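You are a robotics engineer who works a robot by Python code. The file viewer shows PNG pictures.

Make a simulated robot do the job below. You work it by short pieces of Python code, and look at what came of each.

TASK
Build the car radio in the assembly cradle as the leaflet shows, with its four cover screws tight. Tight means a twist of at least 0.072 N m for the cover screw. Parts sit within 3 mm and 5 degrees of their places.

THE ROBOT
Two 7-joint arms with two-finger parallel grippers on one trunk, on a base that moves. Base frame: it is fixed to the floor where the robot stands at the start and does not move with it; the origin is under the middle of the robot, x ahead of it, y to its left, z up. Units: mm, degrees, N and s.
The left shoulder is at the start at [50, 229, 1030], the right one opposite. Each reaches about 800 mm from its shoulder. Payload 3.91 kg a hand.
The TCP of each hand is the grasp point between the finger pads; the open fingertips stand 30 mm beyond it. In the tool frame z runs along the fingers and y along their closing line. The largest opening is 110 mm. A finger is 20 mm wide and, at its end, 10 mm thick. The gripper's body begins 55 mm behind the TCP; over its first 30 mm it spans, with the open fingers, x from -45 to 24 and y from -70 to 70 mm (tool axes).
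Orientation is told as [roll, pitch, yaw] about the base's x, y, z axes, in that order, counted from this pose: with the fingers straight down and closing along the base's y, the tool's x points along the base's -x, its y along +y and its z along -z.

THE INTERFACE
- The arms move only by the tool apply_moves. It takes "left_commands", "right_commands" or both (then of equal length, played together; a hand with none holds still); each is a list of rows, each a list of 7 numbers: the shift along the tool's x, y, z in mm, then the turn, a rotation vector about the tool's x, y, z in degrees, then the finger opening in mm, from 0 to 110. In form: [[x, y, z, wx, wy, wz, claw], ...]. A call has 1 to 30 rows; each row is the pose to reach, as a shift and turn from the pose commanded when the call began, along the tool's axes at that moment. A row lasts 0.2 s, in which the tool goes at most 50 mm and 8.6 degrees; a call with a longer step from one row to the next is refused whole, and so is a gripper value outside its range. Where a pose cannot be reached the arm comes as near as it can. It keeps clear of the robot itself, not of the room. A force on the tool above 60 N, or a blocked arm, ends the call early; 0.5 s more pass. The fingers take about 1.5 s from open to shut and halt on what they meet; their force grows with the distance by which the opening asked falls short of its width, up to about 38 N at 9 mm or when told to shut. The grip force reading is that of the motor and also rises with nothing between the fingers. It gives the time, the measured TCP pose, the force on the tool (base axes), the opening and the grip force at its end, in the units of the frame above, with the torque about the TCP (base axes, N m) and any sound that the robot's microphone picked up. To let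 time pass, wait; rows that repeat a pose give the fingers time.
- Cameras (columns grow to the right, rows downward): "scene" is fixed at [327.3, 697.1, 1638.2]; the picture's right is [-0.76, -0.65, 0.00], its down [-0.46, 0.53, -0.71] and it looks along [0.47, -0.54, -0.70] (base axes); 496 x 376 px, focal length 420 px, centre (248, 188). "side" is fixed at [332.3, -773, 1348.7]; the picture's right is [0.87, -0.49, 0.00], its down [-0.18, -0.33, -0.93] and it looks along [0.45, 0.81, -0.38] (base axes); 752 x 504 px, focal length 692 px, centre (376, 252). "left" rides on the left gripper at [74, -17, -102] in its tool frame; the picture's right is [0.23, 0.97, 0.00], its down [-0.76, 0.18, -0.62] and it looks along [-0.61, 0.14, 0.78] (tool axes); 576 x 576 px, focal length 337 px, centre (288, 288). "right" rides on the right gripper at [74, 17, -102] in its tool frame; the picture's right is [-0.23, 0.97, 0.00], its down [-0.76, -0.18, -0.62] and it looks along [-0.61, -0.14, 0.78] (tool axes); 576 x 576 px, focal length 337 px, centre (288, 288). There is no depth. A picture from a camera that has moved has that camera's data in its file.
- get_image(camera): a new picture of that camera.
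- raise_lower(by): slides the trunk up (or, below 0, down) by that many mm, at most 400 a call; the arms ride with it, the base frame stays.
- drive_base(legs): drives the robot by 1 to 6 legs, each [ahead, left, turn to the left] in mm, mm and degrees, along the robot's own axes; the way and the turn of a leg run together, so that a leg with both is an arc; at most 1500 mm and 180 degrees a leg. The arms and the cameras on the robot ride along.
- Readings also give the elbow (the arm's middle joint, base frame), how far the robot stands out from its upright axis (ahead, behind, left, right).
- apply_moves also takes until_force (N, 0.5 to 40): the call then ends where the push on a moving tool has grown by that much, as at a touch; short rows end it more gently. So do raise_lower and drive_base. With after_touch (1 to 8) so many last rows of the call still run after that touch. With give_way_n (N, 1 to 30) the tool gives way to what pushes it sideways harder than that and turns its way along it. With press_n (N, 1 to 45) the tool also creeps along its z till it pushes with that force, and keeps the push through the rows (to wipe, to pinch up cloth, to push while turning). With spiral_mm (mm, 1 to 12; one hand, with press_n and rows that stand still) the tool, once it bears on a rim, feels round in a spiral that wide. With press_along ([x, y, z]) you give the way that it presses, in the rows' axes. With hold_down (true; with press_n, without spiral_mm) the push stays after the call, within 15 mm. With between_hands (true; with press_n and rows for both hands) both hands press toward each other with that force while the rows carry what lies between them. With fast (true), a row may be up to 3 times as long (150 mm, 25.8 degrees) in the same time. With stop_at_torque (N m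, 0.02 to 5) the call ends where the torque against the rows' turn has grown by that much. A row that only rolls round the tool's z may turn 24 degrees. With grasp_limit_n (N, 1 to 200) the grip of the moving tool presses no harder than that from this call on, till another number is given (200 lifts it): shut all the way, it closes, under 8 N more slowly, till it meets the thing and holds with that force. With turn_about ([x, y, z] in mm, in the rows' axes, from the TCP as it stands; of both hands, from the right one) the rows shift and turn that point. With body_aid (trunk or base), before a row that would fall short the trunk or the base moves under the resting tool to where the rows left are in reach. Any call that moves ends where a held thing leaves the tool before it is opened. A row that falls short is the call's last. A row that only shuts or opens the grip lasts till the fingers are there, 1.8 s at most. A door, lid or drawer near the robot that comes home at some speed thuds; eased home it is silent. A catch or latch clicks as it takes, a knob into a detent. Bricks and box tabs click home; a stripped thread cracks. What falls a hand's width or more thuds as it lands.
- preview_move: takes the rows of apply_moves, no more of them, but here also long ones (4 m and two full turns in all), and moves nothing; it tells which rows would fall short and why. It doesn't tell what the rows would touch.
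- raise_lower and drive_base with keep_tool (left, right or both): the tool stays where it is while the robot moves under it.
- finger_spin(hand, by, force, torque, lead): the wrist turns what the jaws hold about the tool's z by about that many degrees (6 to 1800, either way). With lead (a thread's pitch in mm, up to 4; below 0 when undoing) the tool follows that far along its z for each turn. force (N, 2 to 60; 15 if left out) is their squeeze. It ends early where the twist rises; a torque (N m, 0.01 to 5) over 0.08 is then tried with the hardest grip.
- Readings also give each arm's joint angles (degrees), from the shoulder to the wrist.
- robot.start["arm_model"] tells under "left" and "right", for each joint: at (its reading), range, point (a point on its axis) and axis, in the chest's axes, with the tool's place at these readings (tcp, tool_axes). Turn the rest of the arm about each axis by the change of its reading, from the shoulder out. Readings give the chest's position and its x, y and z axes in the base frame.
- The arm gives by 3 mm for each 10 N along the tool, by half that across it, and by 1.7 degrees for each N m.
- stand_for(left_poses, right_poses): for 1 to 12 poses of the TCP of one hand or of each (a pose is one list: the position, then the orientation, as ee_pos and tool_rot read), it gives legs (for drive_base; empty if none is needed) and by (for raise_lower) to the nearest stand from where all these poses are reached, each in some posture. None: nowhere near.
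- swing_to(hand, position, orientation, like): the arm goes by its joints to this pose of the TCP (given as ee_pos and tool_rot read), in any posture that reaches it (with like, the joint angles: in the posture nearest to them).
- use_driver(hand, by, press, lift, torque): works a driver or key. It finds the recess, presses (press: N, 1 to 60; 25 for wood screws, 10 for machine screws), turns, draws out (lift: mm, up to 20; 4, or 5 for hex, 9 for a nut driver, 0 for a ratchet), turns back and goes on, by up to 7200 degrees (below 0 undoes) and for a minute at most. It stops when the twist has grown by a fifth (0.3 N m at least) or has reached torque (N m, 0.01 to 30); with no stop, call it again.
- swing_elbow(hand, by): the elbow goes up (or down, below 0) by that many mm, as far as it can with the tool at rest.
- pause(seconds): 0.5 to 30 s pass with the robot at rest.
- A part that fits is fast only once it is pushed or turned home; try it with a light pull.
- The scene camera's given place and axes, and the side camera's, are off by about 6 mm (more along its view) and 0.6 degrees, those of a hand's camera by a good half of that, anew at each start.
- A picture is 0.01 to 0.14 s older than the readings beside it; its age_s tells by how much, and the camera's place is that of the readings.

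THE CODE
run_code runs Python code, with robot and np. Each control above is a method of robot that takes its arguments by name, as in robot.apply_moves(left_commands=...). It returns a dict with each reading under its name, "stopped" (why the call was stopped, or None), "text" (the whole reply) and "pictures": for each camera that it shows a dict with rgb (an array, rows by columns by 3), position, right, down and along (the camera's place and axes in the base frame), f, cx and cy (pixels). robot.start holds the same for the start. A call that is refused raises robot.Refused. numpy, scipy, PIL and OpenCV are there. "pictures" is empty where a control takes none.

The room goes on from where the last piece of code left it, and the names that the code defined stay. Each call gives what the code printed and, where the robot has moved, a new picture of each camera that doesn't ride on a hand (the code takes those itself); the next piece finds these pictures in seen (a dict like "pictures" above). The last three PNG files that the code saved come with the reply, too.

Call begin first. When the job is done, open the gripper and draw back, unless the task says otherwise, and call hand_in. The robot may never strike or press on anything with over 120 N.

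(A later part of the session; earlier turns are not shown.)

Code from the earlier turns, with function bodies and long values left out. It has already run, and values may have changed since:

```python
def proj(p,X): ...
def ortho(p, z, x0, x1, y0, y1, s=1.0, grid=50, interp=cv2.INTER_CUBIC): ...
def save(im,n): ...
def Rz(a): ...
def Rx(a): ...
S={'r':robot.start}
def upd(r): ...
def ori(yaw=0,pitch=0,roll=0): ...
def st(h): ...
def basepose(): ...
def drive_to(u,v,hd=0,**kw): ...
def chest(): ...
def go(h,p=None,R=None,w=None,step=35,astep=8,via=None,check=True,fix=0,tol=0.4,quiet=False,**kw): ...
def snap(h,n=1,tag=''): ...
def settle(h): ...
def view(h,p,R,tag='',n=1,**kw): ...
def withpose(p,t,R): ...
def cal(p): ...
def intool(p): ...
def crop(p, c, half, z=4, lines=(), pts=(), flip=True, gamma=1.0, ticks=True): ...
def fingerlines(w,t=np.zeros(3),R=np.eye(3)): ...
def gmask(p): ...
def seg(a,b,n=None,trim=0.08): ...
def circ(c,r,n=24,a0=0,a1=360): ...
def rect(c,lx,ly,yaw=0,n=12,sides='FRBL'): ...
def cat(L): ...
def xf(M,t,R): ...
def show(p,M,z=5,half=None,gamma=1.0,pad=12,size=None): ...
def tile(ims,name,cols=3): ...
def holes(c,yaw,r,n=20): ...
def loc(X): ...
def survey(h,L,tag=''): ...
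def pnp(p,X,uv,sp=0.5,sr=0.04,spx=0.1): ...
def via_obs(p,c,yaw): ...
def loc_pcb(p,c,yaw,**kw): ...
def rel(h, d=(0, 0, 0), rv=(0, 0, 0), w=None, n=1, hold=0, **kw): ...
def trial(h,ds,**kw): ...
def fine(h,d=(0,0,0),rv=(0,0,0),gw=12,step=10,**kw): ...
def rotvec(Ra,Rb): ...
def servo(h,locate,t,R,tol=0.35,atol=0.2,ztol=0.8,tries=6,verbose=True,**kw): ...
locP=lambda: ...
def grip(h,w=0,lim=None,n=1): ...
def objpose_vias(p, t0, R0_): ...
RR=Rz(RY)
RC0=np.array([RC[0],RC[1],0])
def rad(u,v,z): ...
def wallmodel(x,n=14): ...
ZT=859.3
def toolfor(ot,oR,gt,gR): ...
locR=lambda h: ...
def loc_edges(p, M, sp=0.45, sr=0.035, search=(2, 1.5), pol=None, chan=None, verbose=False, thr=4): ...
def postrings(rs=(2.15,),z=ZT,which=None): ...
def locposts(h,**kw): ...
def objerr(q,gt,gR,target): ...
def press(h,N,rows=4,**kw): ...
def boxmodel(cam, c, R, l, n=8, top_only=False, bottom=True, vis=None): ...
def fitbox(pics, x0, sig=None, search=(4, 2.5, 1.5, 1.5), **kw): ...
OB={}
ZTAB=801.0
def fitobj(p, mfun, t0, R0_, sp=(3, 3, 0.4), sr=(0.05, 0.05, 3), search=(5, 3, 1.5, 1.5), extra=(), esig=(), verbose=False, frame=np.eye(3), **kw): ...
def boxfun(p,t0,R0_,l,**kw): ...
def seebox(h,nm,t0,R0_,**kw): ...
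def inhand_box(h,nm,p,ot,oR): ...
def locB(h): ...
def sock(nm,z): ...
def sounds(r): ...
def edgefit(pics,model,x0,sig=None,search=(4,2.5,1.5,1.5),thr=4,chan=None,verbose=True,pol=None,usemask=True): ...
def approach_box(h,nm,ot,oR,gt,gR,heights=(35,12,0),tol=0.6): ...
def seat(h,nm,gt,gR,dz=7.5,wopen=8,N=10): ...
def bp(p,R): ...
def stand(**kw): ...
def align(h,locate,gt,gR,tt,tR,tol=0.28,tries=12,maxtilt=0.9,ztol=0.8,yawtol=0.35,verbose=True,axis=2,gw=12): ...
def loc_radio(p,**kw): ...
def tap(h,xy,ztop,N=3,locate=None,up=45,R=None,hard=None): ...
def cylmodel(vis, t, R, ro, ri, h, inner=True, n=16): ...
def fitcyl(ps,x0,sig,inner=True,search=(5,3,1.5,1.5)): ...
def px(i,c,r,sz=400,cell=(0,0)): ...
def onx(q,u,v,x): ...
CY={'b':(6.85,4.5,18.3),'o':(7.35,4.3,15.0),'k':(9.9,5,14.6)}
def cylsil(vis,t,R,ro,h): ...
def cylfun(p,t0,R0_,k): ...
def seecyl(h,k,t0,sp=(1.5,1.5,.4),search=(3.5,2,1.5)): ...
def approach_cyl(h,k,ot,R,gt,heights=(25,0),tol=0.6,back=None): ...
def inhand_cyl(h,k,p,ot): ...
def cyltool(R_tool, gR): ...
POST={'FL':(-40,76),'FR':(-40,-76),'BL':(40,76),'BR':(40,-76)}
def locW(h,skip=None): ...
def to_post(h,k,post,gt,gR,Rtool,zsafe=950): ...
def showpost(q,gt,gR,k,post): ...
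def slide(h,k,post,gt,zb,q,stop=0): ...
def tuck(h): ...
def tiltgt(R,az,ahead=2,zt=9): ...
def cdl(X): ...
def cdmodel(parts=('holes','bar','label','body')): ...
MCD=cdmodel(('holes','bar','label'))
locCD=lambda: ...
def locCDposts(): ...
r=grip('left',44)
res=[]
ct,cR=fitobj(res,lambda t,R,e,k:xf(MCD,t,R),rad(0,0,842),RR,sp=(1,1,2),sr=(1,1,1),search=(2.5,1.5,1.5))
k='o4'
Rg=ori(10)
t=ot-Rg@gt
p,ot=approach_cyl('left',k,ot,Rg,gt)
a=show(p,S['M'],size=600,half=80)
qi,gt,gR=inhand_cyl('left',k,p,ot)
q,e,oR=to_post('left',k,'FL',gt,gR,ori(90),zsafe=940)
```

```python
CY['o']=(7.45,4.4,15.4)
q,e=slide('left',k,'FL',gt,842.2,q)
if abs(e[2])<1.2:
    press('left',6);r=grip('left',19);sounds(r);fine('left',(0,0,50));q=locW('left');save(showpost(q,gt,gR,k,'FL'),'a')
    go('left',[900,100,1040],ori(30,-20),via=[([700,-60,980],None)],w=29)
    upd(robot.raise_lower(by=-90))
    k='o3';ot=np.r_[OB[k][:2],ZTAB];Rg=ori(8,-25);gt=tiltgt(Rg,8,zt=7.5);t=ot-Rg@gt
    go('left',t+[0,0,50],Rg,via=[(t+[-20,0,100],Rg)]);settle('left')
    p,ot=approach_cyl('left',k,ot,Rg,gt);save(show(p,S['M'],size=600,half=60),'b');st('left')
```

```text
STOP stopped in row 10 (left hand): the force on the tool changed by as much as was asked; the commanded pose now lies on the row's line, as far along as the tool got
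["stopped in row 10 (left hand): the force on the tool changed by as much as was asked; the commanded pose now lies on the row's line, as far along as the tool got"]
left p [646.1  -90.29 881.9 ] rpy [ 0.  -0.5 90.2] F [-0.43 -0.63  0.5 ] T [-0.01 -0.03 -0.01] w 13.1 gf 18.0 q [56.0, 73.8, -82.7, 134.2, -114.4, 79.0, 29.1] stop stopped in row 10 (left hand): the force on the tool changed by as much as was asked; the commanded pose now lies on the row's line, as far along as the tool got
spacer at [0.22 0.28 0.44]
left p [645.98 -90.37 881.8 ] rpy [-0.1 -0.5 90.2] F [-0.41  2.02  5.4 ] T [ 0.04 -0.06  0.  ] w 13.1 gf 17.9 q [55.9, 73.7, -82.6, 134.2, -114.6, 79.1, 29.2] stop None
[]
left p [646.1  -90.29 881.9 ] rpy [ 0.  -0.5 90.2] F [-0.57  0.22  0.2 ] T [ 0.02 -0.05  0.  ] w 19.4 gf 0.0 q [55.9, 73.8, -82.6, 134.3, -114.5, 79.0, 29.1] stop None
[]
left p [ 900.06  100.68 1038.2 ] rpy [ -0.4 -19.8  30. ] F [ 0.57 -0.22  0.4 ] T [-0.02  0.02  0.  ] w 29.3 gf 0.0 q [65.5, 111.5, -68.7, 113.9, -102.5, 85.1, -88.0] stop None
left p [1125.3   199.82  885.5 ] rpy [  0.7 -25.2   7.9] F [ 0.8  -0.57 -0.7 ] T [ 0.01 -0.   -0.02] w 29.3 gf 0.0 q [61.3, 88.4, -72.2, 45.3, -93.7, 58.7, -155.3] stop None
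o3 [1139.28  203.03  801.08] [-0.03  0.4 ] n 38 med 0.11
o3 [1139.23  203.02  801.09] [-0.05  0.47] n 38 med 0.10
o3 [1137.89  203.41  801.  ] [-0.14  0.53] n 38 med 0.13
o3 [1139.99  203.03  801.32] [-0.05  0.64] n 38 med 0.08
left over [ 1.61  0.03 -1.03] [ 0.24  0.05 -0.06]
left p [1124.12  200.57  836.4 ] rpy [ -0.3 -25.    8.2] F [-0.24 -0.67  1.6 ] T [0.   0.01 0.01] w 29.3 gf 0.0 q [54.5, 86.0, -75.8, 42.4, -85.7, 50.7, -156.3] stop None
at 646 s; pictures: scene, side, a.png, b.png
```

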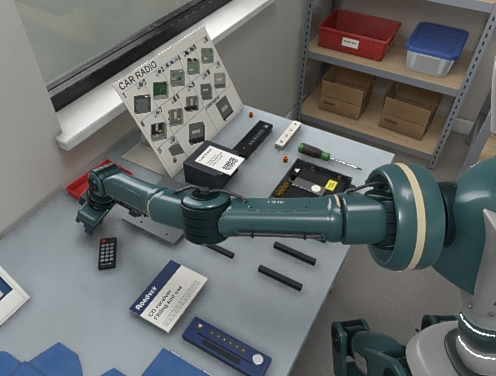

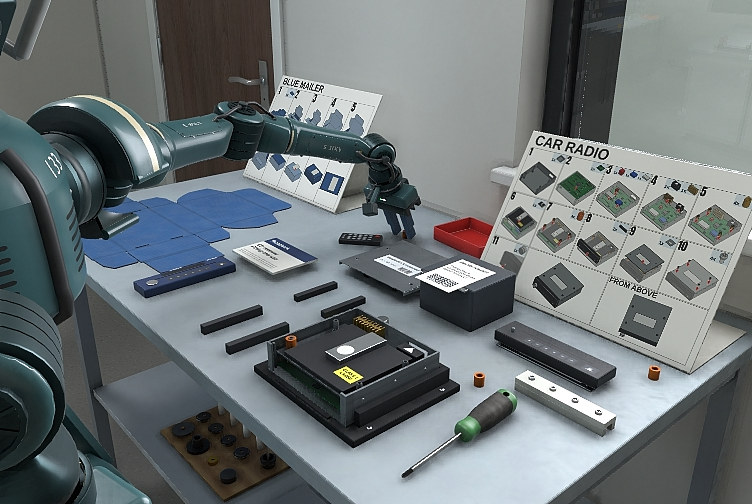

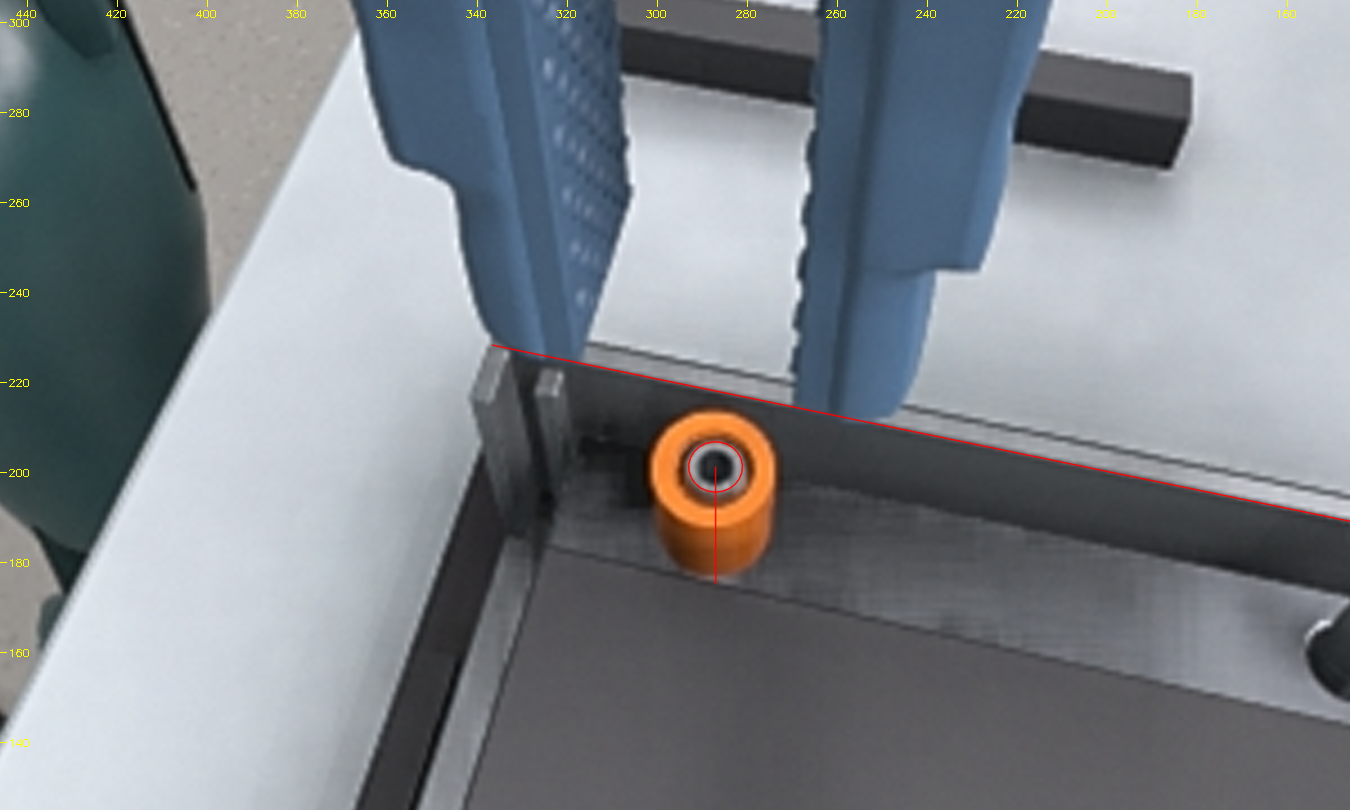

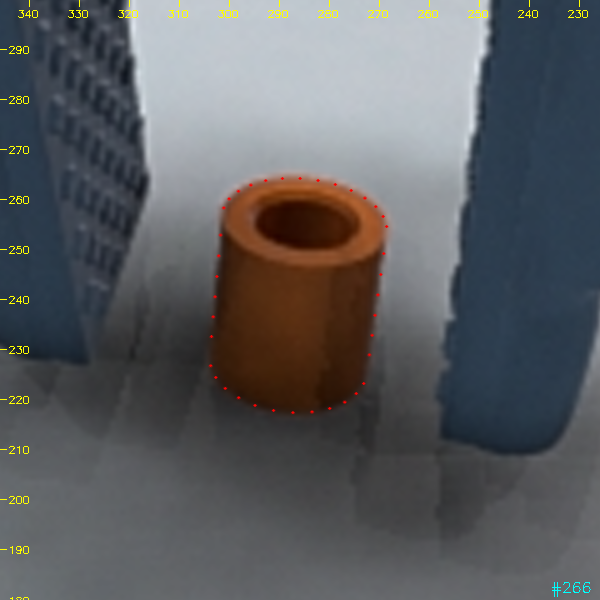

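```python
CY['o']=(7.4,4.4,15.9)
grip('left',0,20,n=2);fine('left',(0,0,45))
qi,gt,gR=inhand_cyl('left',k,p,ot);save(show(qi,S['M'],size=500,half=50),'b')
go('left',[900,80,950],ori(40,-25),via=[([1080,190,940],None)])
upd(robot.raise_lower(by=70));go('left',[800,0,950],ori(70,-25))
q,e,oR=to_post('left',k,'BL',gt,gR,ori(90,-25),zsafe=935)
save(showpost(q,gt,gR,k,'BL'),'a')
if q['ok']:
    q,e=slide('left',k,'BL',gt,842.2,q,stop=5.5);save(showpost(q,gt,gR,k,'BL'),'c')
```

```text
left p [1124.12  200.57  836.4 ] rpy [ -0.2 -25.    8.2] F [-0.55 -1.22 -0.4 ] T [0.04 0.   0.03] w 13.2 gf 17.6 q [54.5, 86.0, -75.8, 42.4, -85.7, 50.7, -156.3] stop None
in hand [-0.07  0.   39.17] was [ 0.35  0.   39.25] drot [ 0.   -0.01 -0.  ] [0.05 0.09] n 12 med 0.07
left p [897.26  82.27 952.7 ] rpy [ -0.2 -25.1  40. ] F [-0.12 -0.59 -0.2 ] T [-0.01  0.01  0.  ] w 13.2 gf 17.8 q [56.0, 106.8, -59.4, 114.9, -106.6, 91.5, -72.1] stop None
left p [798.43  -1.65 952.7 ] rpy [  0.  -25.2  69.8] F [ 0.12 -0.43  0.  ] T [0.02 0.03 0.  ] w 13.2 gf 17.4 q [53.6, 85.0, -62.0, 119.9, -105.0, 108.1, -19.8] stop None
left p [ 729.07 -106.3   921.4 ] rpy [  0.2 -24.7  90.2] F [ 0.61 -1.55 -0.4 ] T [-0.02 -0.03  0.01] w 13.2 gf 17.6 q [70.8, 63.3, -81.9, 111.0, -94.7, 108.5, 15.3] stop None
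 align 1 e [-0.28  0.19 -0.05] rv [ 0.29 -0.25 -0.19] res 0.13 65 OK
 align 4 e [-0.38  0.39  0.18] rv [ 0.28 -0.23 -0.17] res 0.14 64 OK
[]
left p [ 726.23 -104.2   883.5 ] rpy [  0.2 -24.7  90.1] F [-0.06 -0.29 -0.7 ] T [-0.01  0.02  0.04] w 13.2 gf 17.9 q [66.8, 62.0, -83.7, 109.3, -98.5, 104.1, 15.0] stop None
spacer at [-0.17 -0.25  5.51]
at 664 s; pictures: scene, side, b.png, a.png, c.png
```

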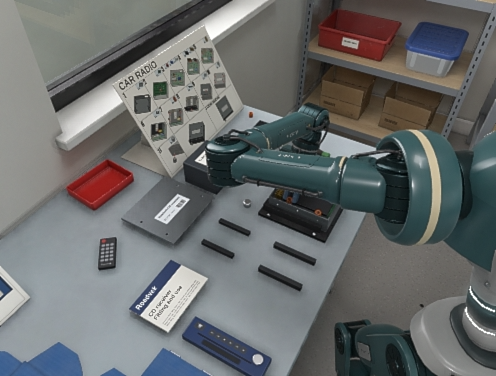

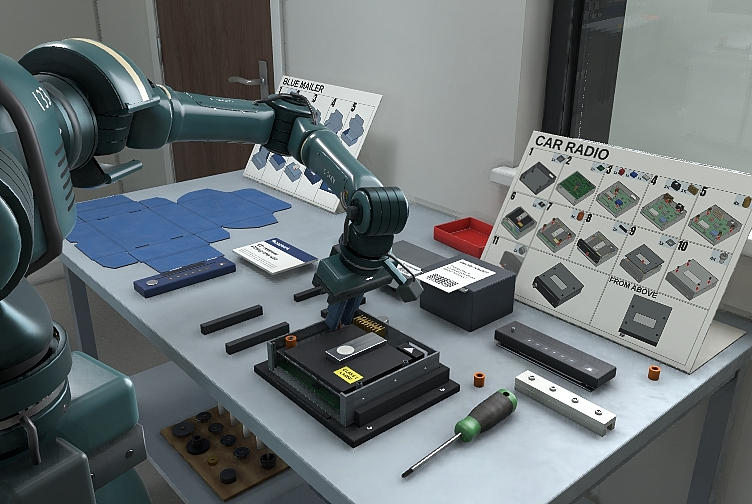

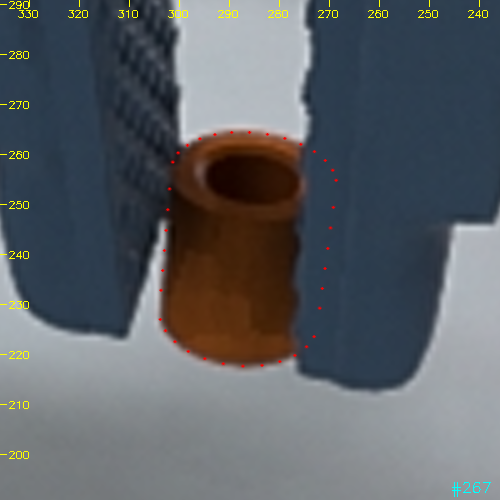

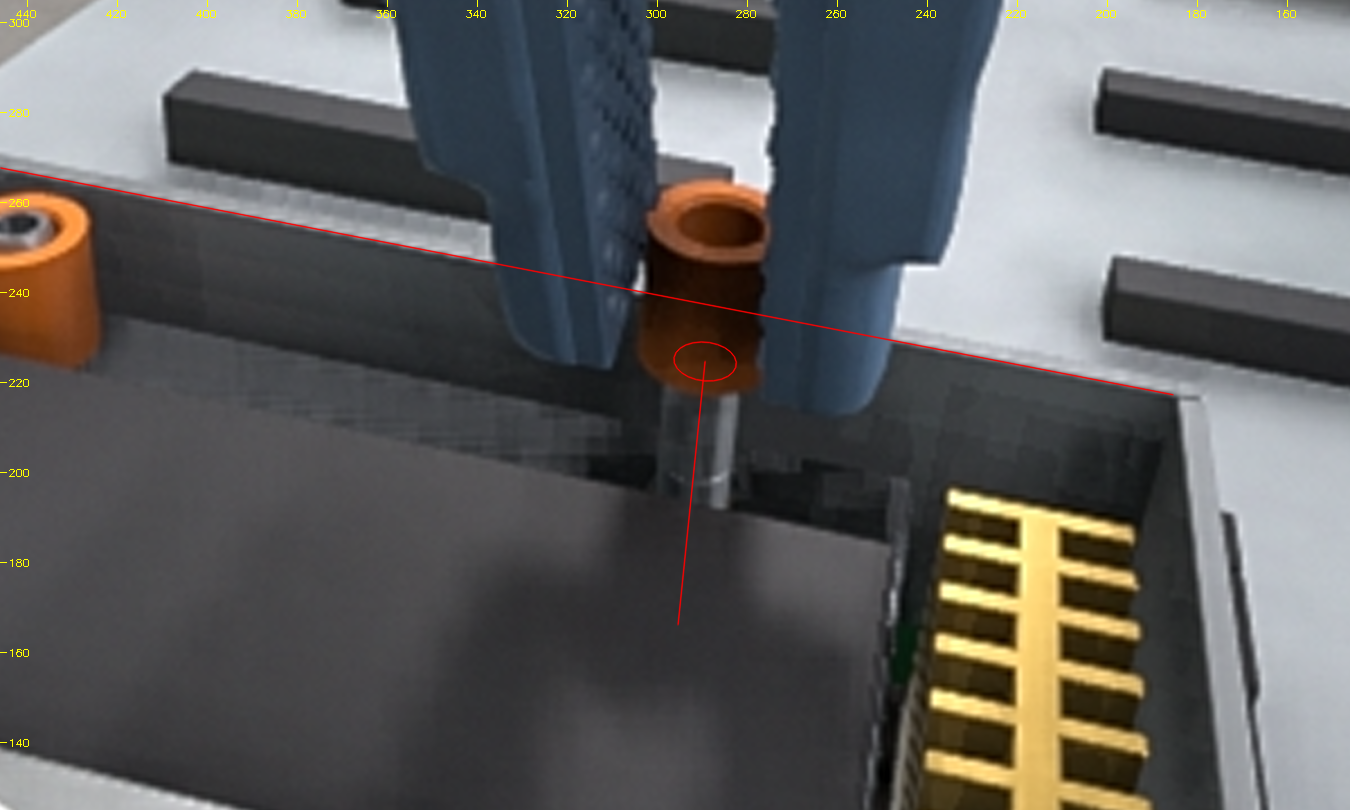

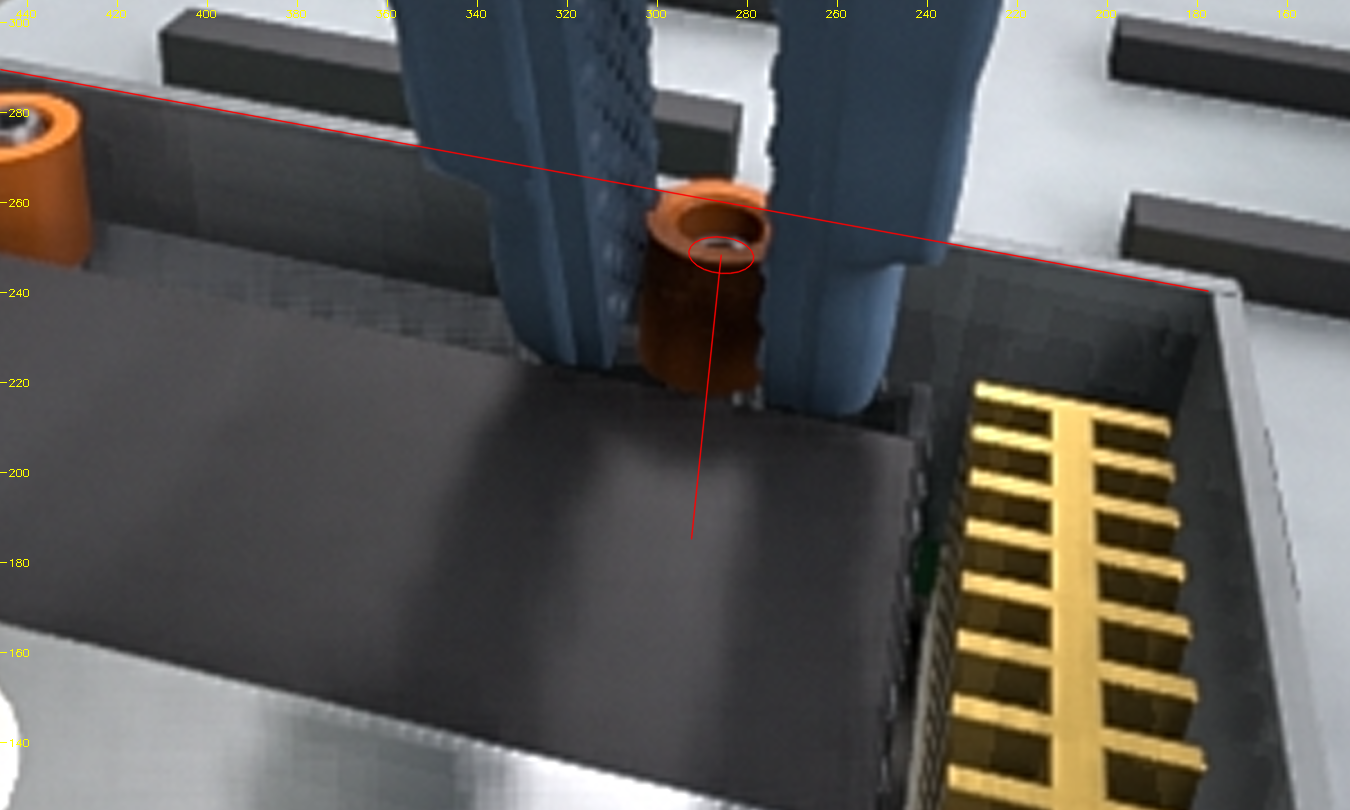

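```python
r=grip('left',19.5);sounds(r);fine('left',(0,0,50));q=locW('left');save(showpost(q,gt,gR,k,'BL'),'a')
go('left',[850,0,1000],ori(30),via=[([740,-80,980],None)],w=110)
cv2_=survey('left',[([980,-35,830],0,0,0,280),([940,30,820],0,-45,0,300),([1000,-20,830],180,0,0,290)])
tile([crop(cal(p_),(288,190),(288,190),1.35,gamma=0.8) for p_ in cv2_],'b',2)
ps=[cal(i) for i in (213,214,215,216,47)]+[cal(p_) for p_ in cv2_]
def covermodel(x,parts=('holes','label','edge')):
    L=[]
    if 'holes' in parts: L.append(holes([0,0,0],0,x[0],12))
    if 'label' in parts: L.append(rect([x[1],0,0.05],x[2],x[3],0,12))
    if 'edge' in parts: L.append(rect([(x[4]+x[5])/2,0,0],x[5]-x[4],x[6],0,14))
    return cat(L)
x=edgefit(ps,lambda x,k:xf(covermodel(x[4:]),x[:3],Rz(x[3])),[990,61,825,0.1,2.7,0,40,100,-72,94,182],sig=[3,3,3,1,1,1,2,2,2,2,2],search=(4,2.5,1.5))
for it in range(2):
    ps=[loc_edges(cal(p_),xf(covermodel(x[4:],('holes','label')),x[:3],Rz(x[3]))) for p_ in ps]
    x=edgefit(ps,lambda x,k:xf(covermodel(x[4:]),x[:3],Rz(x[3])),x,sig=[3,3,3,1,1,1,2,2,2,2,2],search=(2,1.5))
CVc=x[:3].copy();CVy=x[3];CVx=x[4:].copy();CVP=ps
save(np.hstack([ortho(ps[5],872,890,1110,-110,0,4.5,grid=10),ortho(ps[5],801,890,1110,-110,0,4.5,grid=10),ortho(ps[2],872,890,1110,-110,0,4.5,grid=10)]),'c')
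```

```text
left p [ 726.11 -104.28  883.5 ] rpy [  0.2 -24.7  90.1] F [ 0.57 -0.73 -0.1 ] T [-0.   -0.02  0.  ] w 19.5 gf 0.0 q [66.8, 62.0, -83.7, 109.3, -98.5, 104.1, 15.0] stop None
[]
left p [851.28  -0.06 999.6 ] rpy [ 0.2 -0.4 30. ] F [ 0.29 -0.06 -0.7 ] T [-0.02 -0.03 -0.04] w 110.0 gf 0.0 q [75.9, 97.5, -75.0, 110.1, -88.1, 90.5, -80.5] stop None
277 [954.43 -40.96 990.4 ] [75.7, 80.8, -72.5, 80.1, -92.6, 92.7, -124.5]
278 [796.62  20.75 926.1 ] [55.6, 101.6, -90.5, 144.2, -158.1, 81.9, -62.1]
279 [1025.47  -12.44  997.5 ] [76.4, 73.6, -68.1, 56.9, -98.1, 95.3, 38.8]
fit [990.32  61.93 824.18   0.15   2.92   0.27  40.44 100.8  -72.21  94.88 182.85] n [124, 143, 144, 68, 152, 134, 148, 105] med px 0.46 inl 0.54
fit [990.54  61.99 824.12   0.02   2.97  -0.03  40.43 100.59 -72.36  95.04 182.64] n [147, 148, 149, 67, 152, 134, 148, 142] med px 0.18 inl 0.92
fit [990.56  62.04 824.08  -0.06   2.98  -0.05  40.39 100.55 -72.36  95.06 182.62] n [147, 148, 149, 68, 152, 134, 148, 142] med px 0.17 inl 0.91
at 679 s; pictures: scene, side, a.png, b.png, c.png
```

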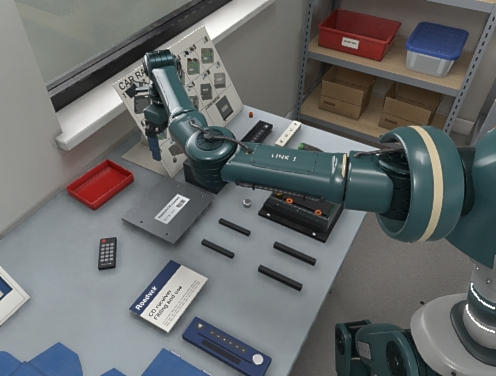

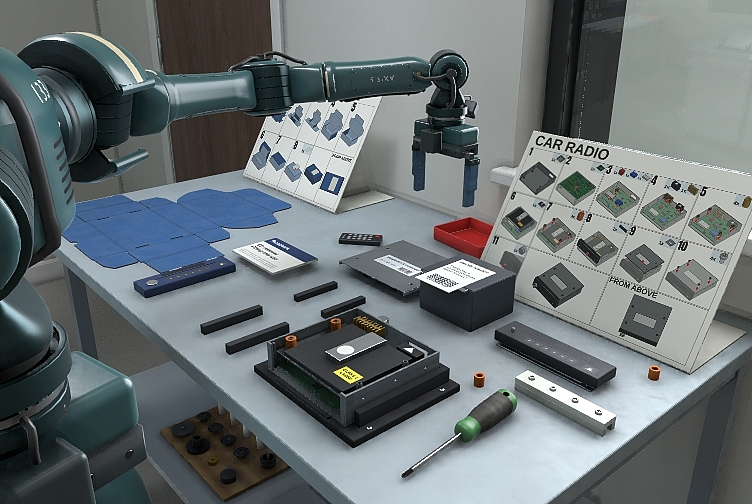

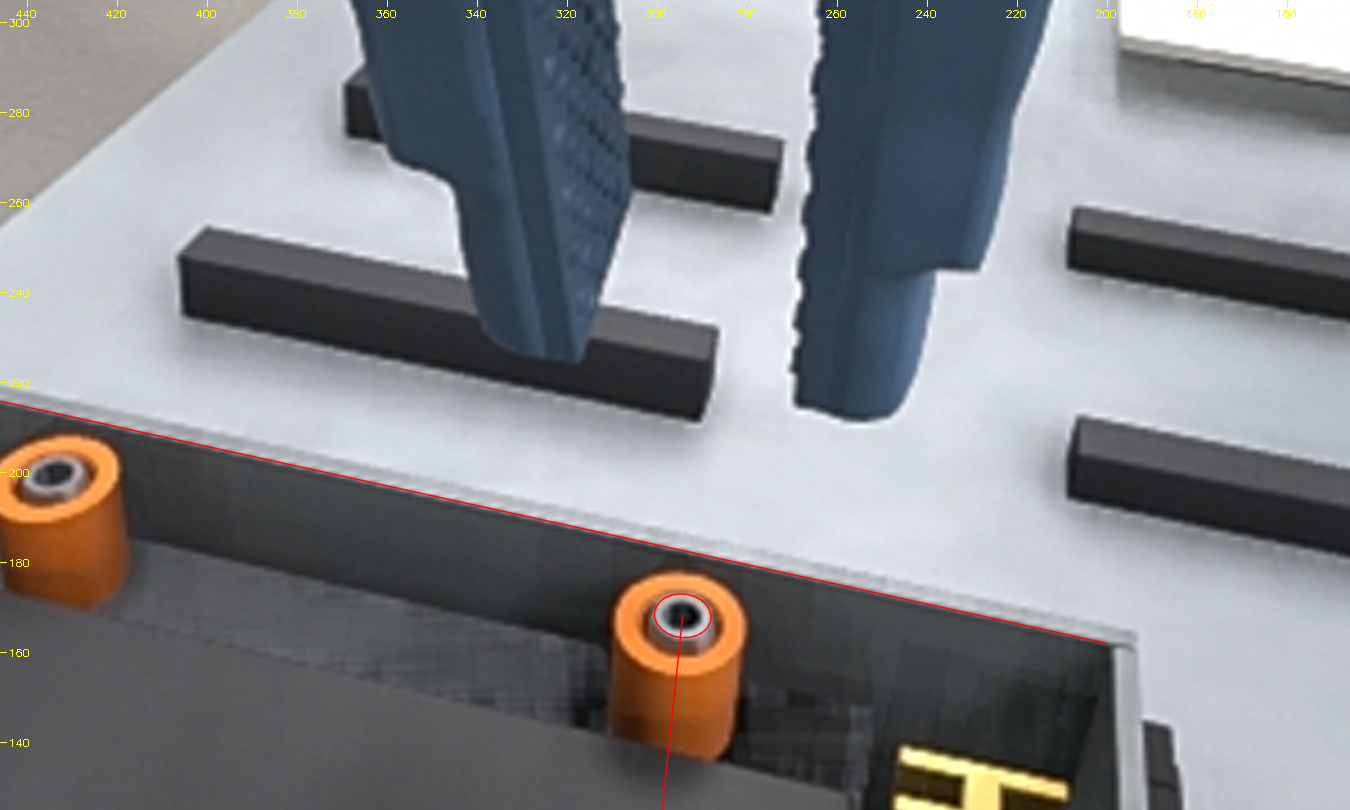

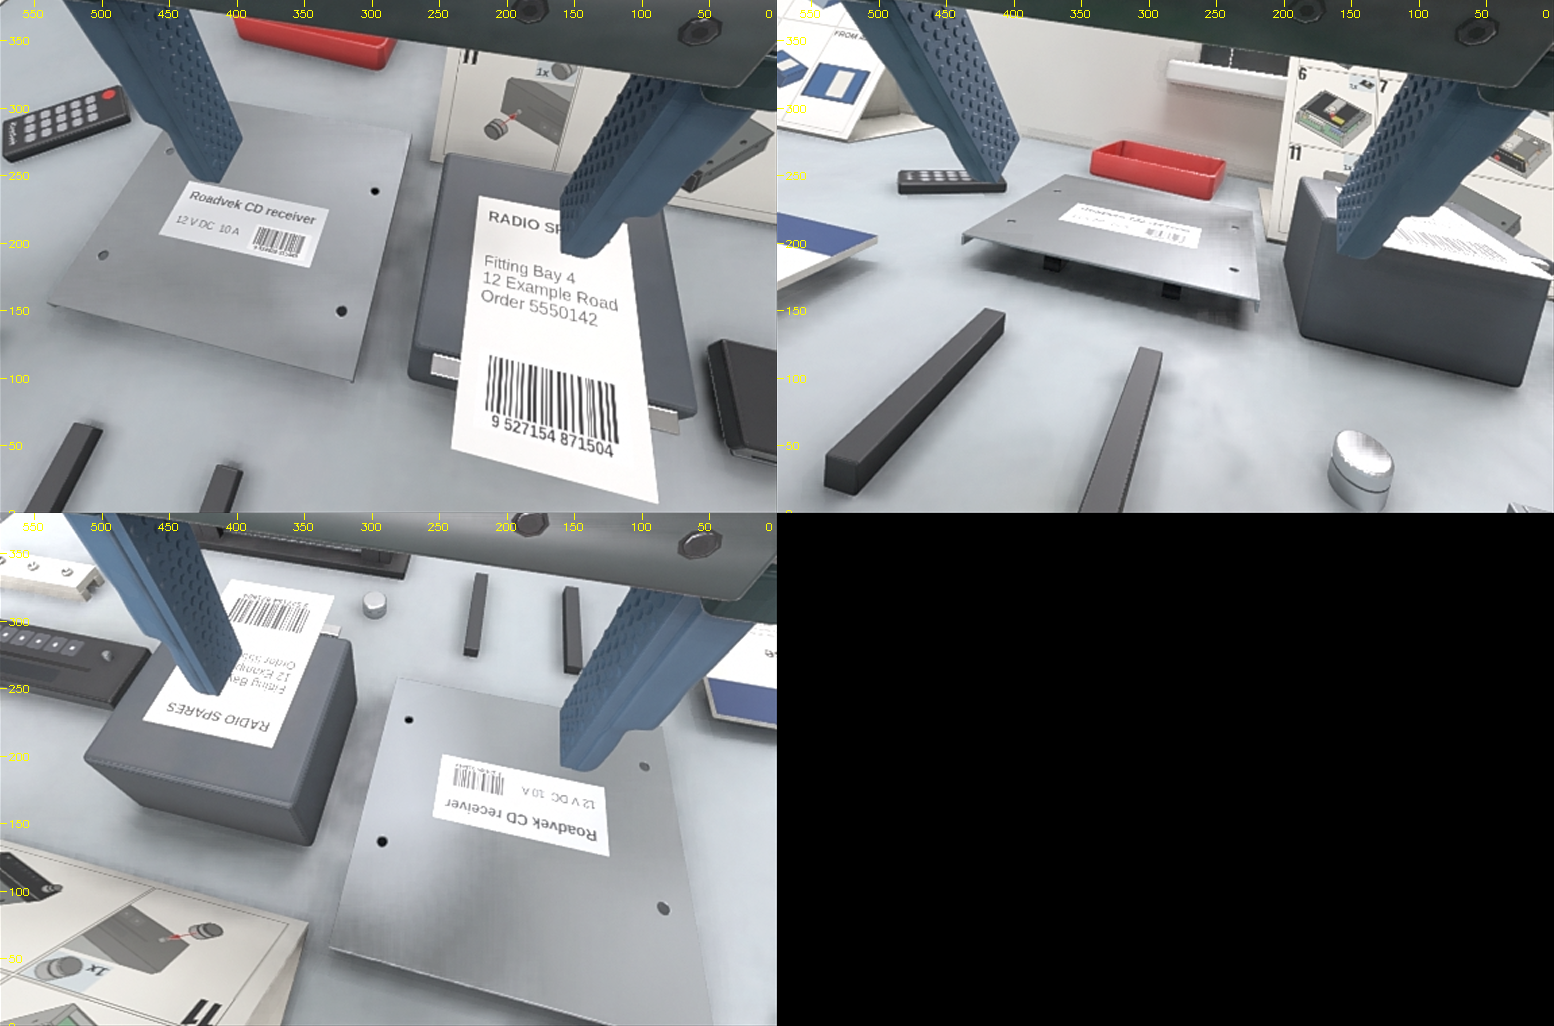

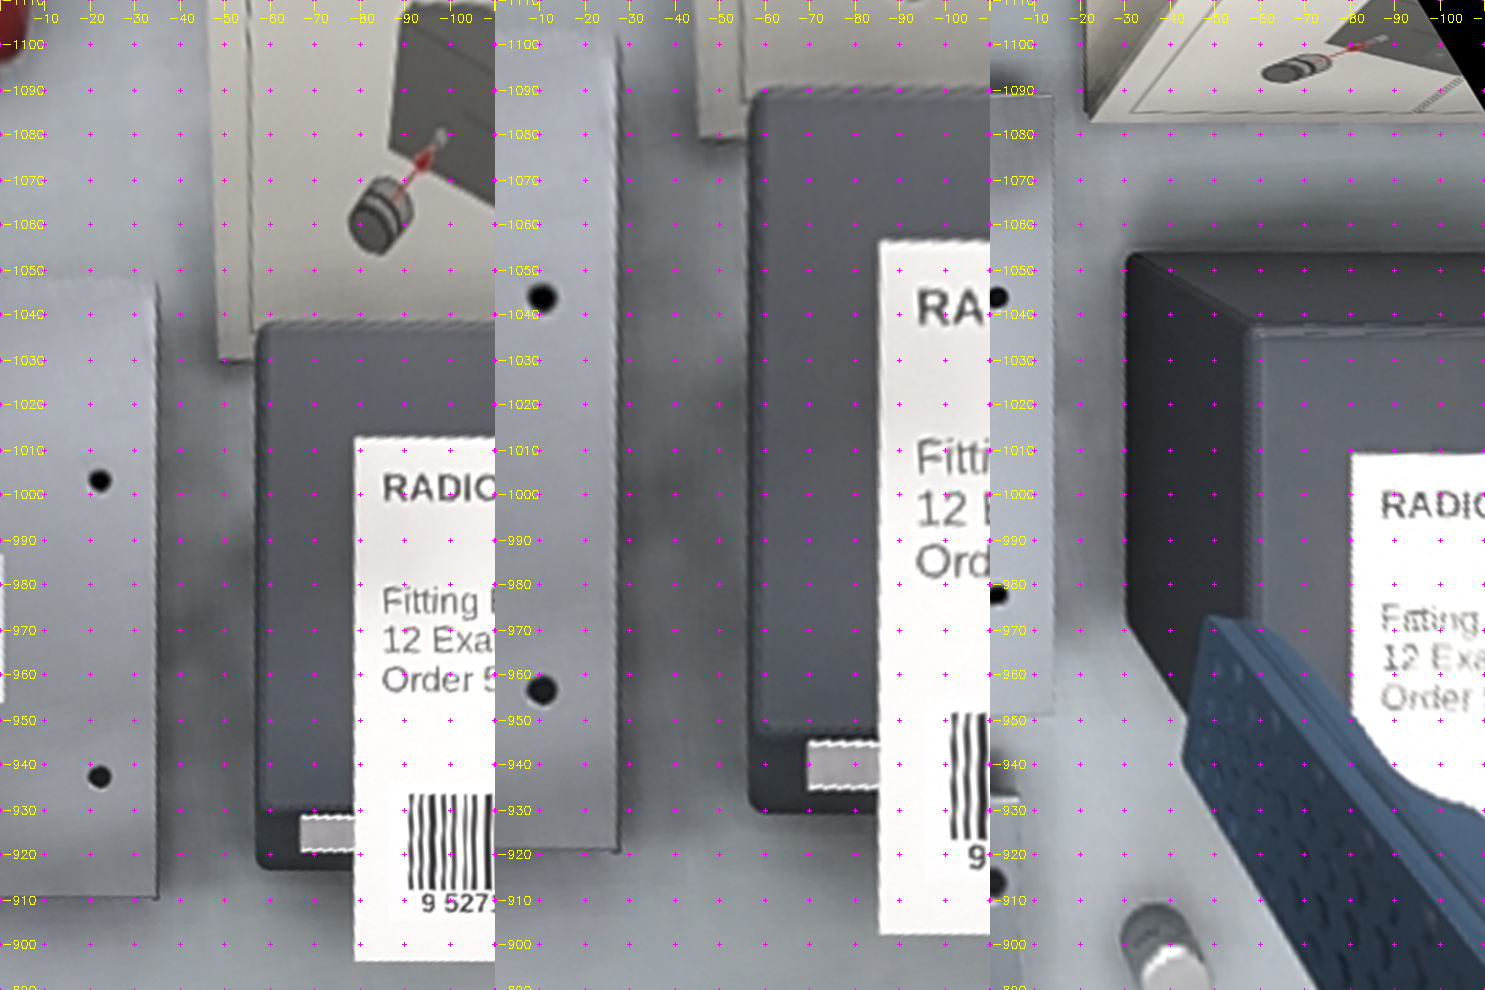

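```python
go('left',[850,-50,1020],ori(60),via=[([950,-20,1020],ori(120))],w=30)
tuck('left');tuck('right')
b=basepose();upd(robot.drive_base(legs=[[0,0,float(-b[2])]]))
r=drive_to(258,-256,0);r=drive_to(258,-256,55);print(chest()[0])
k='o2';ot=np.r_[OB[k][:2],ZTAB];Rg=ori(-45);gt=np.array([-3.,0,38.8]);t=ot-Rg@gt
go('right',t+[0,0,50],Rg,w=29,via=[([900,-300,1000],ori(-20)),(t+[0,0,110],Rg)]);settle('right')
p,ot=approach_cyl('right',k,ot,Rg,gt);a=show(p,S['M'],size=600,half=80)
grip('right',0,20,n=2);fine('right',(0,0,45))
qi,gt,gR=inhand_cyl('right',k,p,ot);tile([a,show(qi,S['M'],size=600,half=50)],'b')
```

```text
left p [ 850.46  -50.19 1019.8 ] rpy [ 0.   0.  60.1] F [ 0.41 -1.51 -0.5 ] T [-0.02 -0.01 -0.01] w 30.1 gf 0.1 q [70.2, 88.4, -64.7, 106.6, -89.0, 95.4, -45.1] stop None
left p [ 765.85 -167.28 1039.2 ] rpy [  0.2  -0.2 -37. ] F [ 1.  -0.1  0.4] T [ 0.03  0.03 -0.01] w 30.1 gf 0.0 q [78.4, 67.3, -67.2, 109.5, -90.5, 102.9, -119.1] stop None
right p [ 216.65 -525.8  1040.2 ] rpy [ -0.2   0.1 -76.9] F [-0.73 -0.06 -0.1 ] T [ 0.02 -0.04 -0.02] w 30.3 gf 0.0 q [76.4, 66.4, -64.4, 109.4, -90.6, 104.4, -118.2] stop None
base [ 253.2  -264.57    0.  ] None
base [ 261.98 -254.4    55.8 ] None
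[ 261.5  -253.28 1182.2 ]
right p [1026.07 -428.36  885.1 ] rpy [ -0.2   0.  -44.7] F [-0.14 -0.18  0.  ] T [ 0.03 -0.03  0.  ] w 29.3 gf 0.0 q [52.3, 88.1, -75.2, 52.1, -76.5, 71.6, -118.0] stop None
o2 [1032.36 -434.62  800.99] [-0.09 -0.  ] n 38 med 0.05
o2 [1032.61 -434.9   801.  ] [-0.09  0.03] n 38 med 0.07
o2 [1032.37 -434.27  800.96] [-0.12  0.04] n 38 med 0.05
left over [-0.09 -0.16  0.18] [-0.16  0.32  0.21]
right p [1031.13 -432.14  839.3 ] rpy [  0.3  -0.1 -45.2] F [-1.19  1.16  0.3 ] T [-0.02 -0.05 -0.01] w 13.0 gf 18.1 q [47.3, 83.3, -77.2, 45.5, -71.4, 65.5, -121.5] stop None
in hand [-3.1   0.05 38.68] was [-2.97  0.   38.62] drot [ 0.   -0.03 -0.  ] [-0.09 -0.04] n 14 med 0.07
at 704 s; pictures: scene, side, b.png
```

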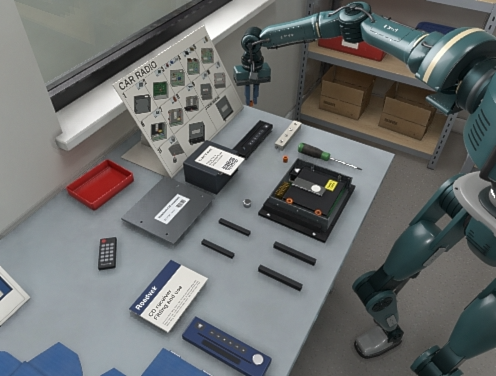

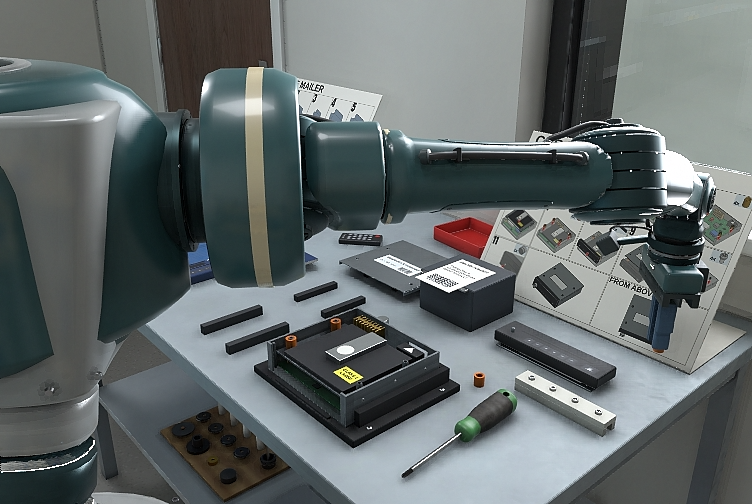

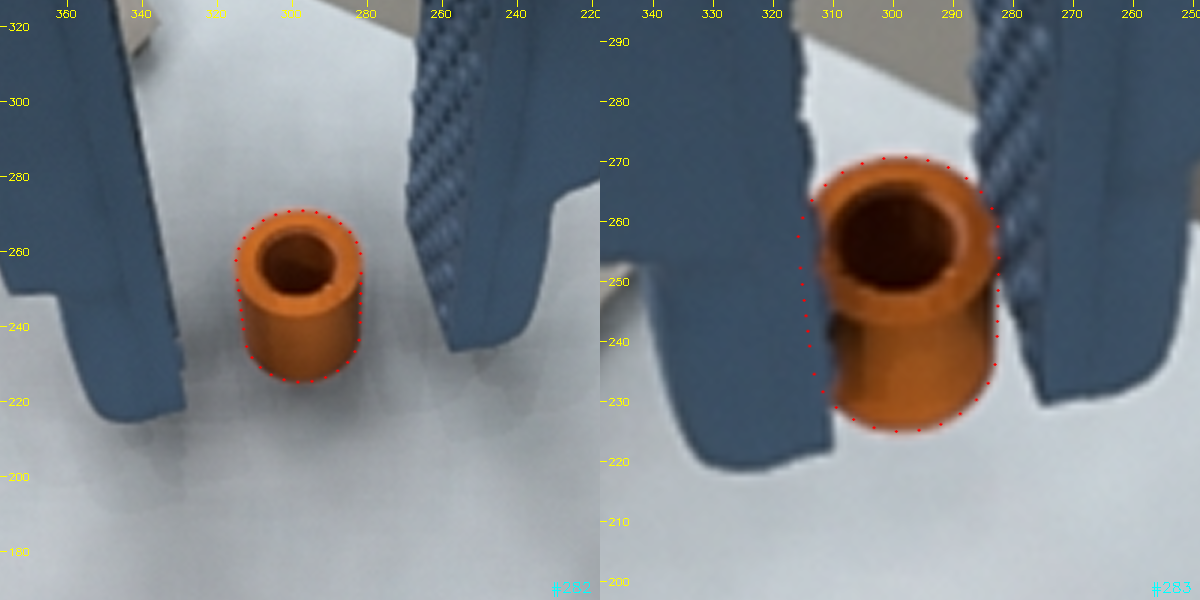

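```python
go('right',[900,-350,950],ori(-70),via=[([1020,-430,950],None)])
r=drive_to(205,-254,55.8)
q,e,oR=to_post('right',k,'BR',gt,gR,ori(-90),zsafe=940)
a=showpost(q,gt,gR,k,'BR');save(a,'a')
assert q['ok']
q,e=slide('right',k,'BR',gt,842.2,q)
assert abs(e[2])<1.2
press('right',6);r=grip('right',19);sounds(r);fine('right',(0,0,50));q=locW('right');save(showpost(q,gt,gR,k,'BR'),'a')
k='o1';ot=np.r_[OB[k][:2],ZTAB];Rg=ori(-90);gt=np.array([-3.,0,38.8]);t=ot-Rg@gt
go('right',t+[0,0,50],Rg,w=27,via=[(t+[0,0,95],Rg)]);settle('right')
p,ot=approach_cyl('right',k,ot,Rg,gt);a=show(p,S['M'],size=500,half=80)
grip('right',0,20,n=2);fine('right',(0,0,45))
qi,gt,gR=inhand_cyl('right',k,p,ot);tile([a,show(qi,S['M'],size=500,half=50)],'b')
```

```text
right p [ 900.72 -348.82  951.4 ] rpy [  0.1  -0.2 -69.9] F [-0.41 -0.02  0.2 ] T [ 0.02 -0.02 -0.02] w 13.0 gf 18.5 q [52.7, 106.5, -70.0, 99.6, -82.8, 72.5, -60.7] stop None
base [ 206.08 -251.39   55.5 ] None
right p [ 725.1  -238.83  923.3 ] rpy [  0.1  -0.2 -90. ] F [0.77 0.25 0.  ] T [0.   0.01 0.01] w 13.0 gf 18.0 q [48.1, 96.7, -64.8, 122.7, -95.3, 73.9, -6.5] stop None
 align 1 e [-0.14 -0.26 -0.12] rv [ 0.11  0.14 -0.07] res 0.10 63 OK
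 align 1 e [-0.34 -0.03  0.19] rv [ 0.13  0.06 -0.11] res 0.09 60 OK
STOP stopped in row 7 (right hand): the force on the tool changed by as much as was asked; the commanded pose now lies on the row's line, as far along as the tool got
["stopped in row 7 (right hand): the force on the tool changed by as much as was asked; the commanded pose now lies on the row's line, as far along as the tool got"]
right p [ 725.26 -236.01  882.1 ] rpy [  0.1  -0.2 -89.9] F [-0.47  0.2   0.3 ] T [-0.01 -0.02 -0.01] w 13.0 gf 18.6 q [44.3, 93.6, -68.1, 120.3, -100.3, 68.5, -5.1] stop stopped in row 7 (right hand): the force on the tool changed by as much as was asked; the commanded pose now lies on the row's line, as far along as the tool got
spacer at [-0.2   0.2   1.25]
Traceback (most recent call last):
  File "code85", line 8, in <module>
    assert abs(e[2])<1.2
           ^^^^^^^^^^^^^
AssertionError
at 717 s; pictures: scene, side, a.png
```

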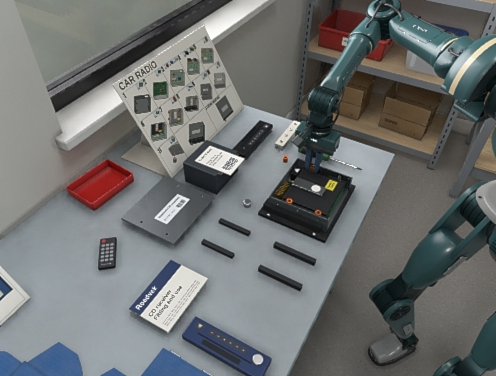

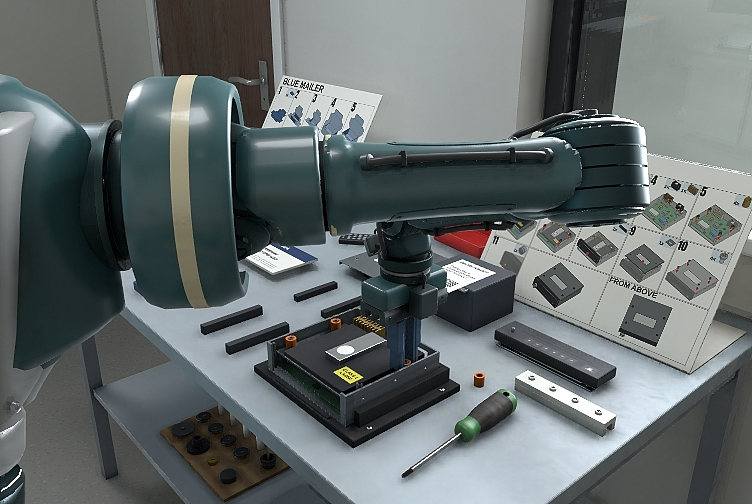

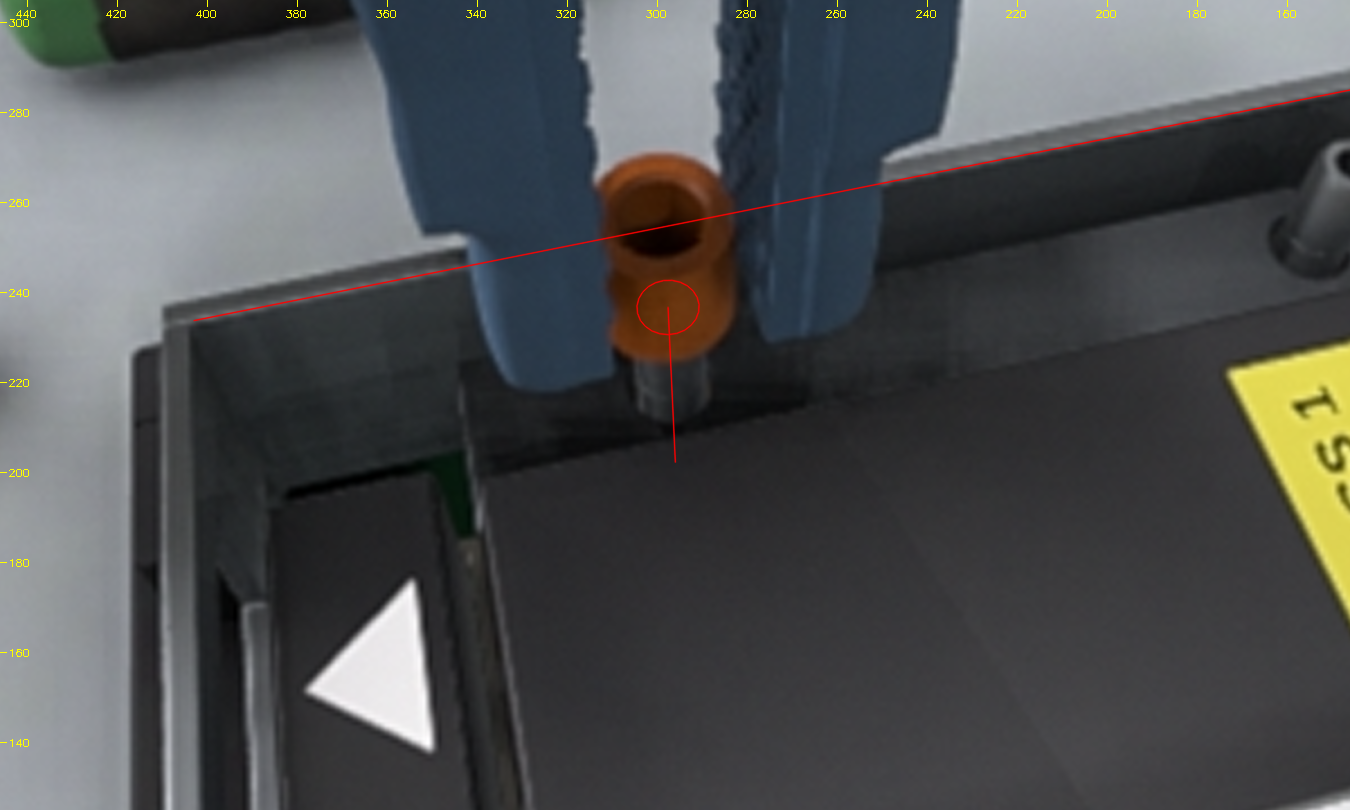

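```python
press('right',6);q=locW('right','BR');print(q['t']+q['R']@gt-rad(*POST['BR'],842.2))
r=grip('right',19);sounds(r);fine('right',(0,0,50));q=locW('right');save(showpost(q,gt,gR,k,'BR'),'a')
x=edgefit([q],lambda x,kk:circ(rad(40+x[0],-76+x[1],x[2]),7.3,24),[0,0,858],sig=[.3,.3,5],search=(2.5,1.5),chan=(-.5,-.2,1))
k='o1';ot=np.r_[OB[k][:2],ZTAB];Rg=ori(-90);gt=np.array([-3.,0,38.8]);t=ot-Rg@gt
go('right',t+[0,0,50],Rg,w=27,via=[(t+[0,0,95],Rg)]);settle('right')
p,ot=approach_cyl('right',k,ot,Rg,gt);a=show(p,S['M'],size=500,half=80)
grip('right',0,20,n=2);fine('right',(0,0,45))
qi,gt,gR=inhand_cyl('right',k,p,ot);tile([a,show(qi,S['M'],size=500,half=50)],'b')
```

```text
right p [ 725.26 -236.01  882.  ] rpy [  0.2  -0.2 -89.9] F [-0.84 -0.65  7.9 ] T [-0.03  0.03 -0.05] w 13.0 gf 18.3 q [44.3, 93.5, -68.1, 120.2, -100.4, 68.6, -5.1] stop None
[]
[-0.19  0.22  1.21]
right p [ 725.14 -236.09  882.1 ] rpy [  0.1  -0.2 -89.9] F [ 0.49 -0.1  -0.2 ] T [ 0.03 -0.01 -0.03] w 19.1 gf 0.1 q [44.3, 93.6, -68.0, 120.3, -100.3, 68.5, -5.1] stop None
[]
fit [ -0.04   0.04 858.69] n [22] med px 0.46 inl 0.55
right p [ 827.78 -280.55  886.7 ] rpy [  0.1  -0.2 -89.9] F [ 1.02 -0.   -0.7 ] T [-0.03  0.02 -0.02] w 27.3 gf 0.1 q [43.3, 95.0, -65.6, 100.1, -90.4, 67.7, -28.3] stop None
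o1 [ 827.97 -283.02  800.95] [-0.14 -0.05] n 38 med 0.05
o1 [ 828.71 -283.07  800.98] [-0.06  0.03] n 38 med 0.06
o1 [ 827.62 -282.96  801.  ] [-0.06  0.06] n 38 med 0.05
o1 [ 828.65 -282.75  800.99] [-0.09  0.11] n 38 med 0.06
left over [-0.05  0.89  0.27] [ 0.16  0.15 -0.16]
right p [ 828.13 -280.83  839.2 ] rpy [  0.1  -0.2 -89.9] F [ 0.57  0.29 -0.9 ] T [-0.01  0.01  0.02] w 13.3 gf 19.1 q [39.7, 91.0, -68.5, 96.2, -92.7, 61.4, -28.2] stop None
in hand [-1.93  0.05 38.61] was [-2.    0.   38.54] drot [ 0.   -0.03 -0.  ] [-0.07 -0.02] n 14 med 0.08
at 728 s; pictures: scene, side, a.png, b.png
```

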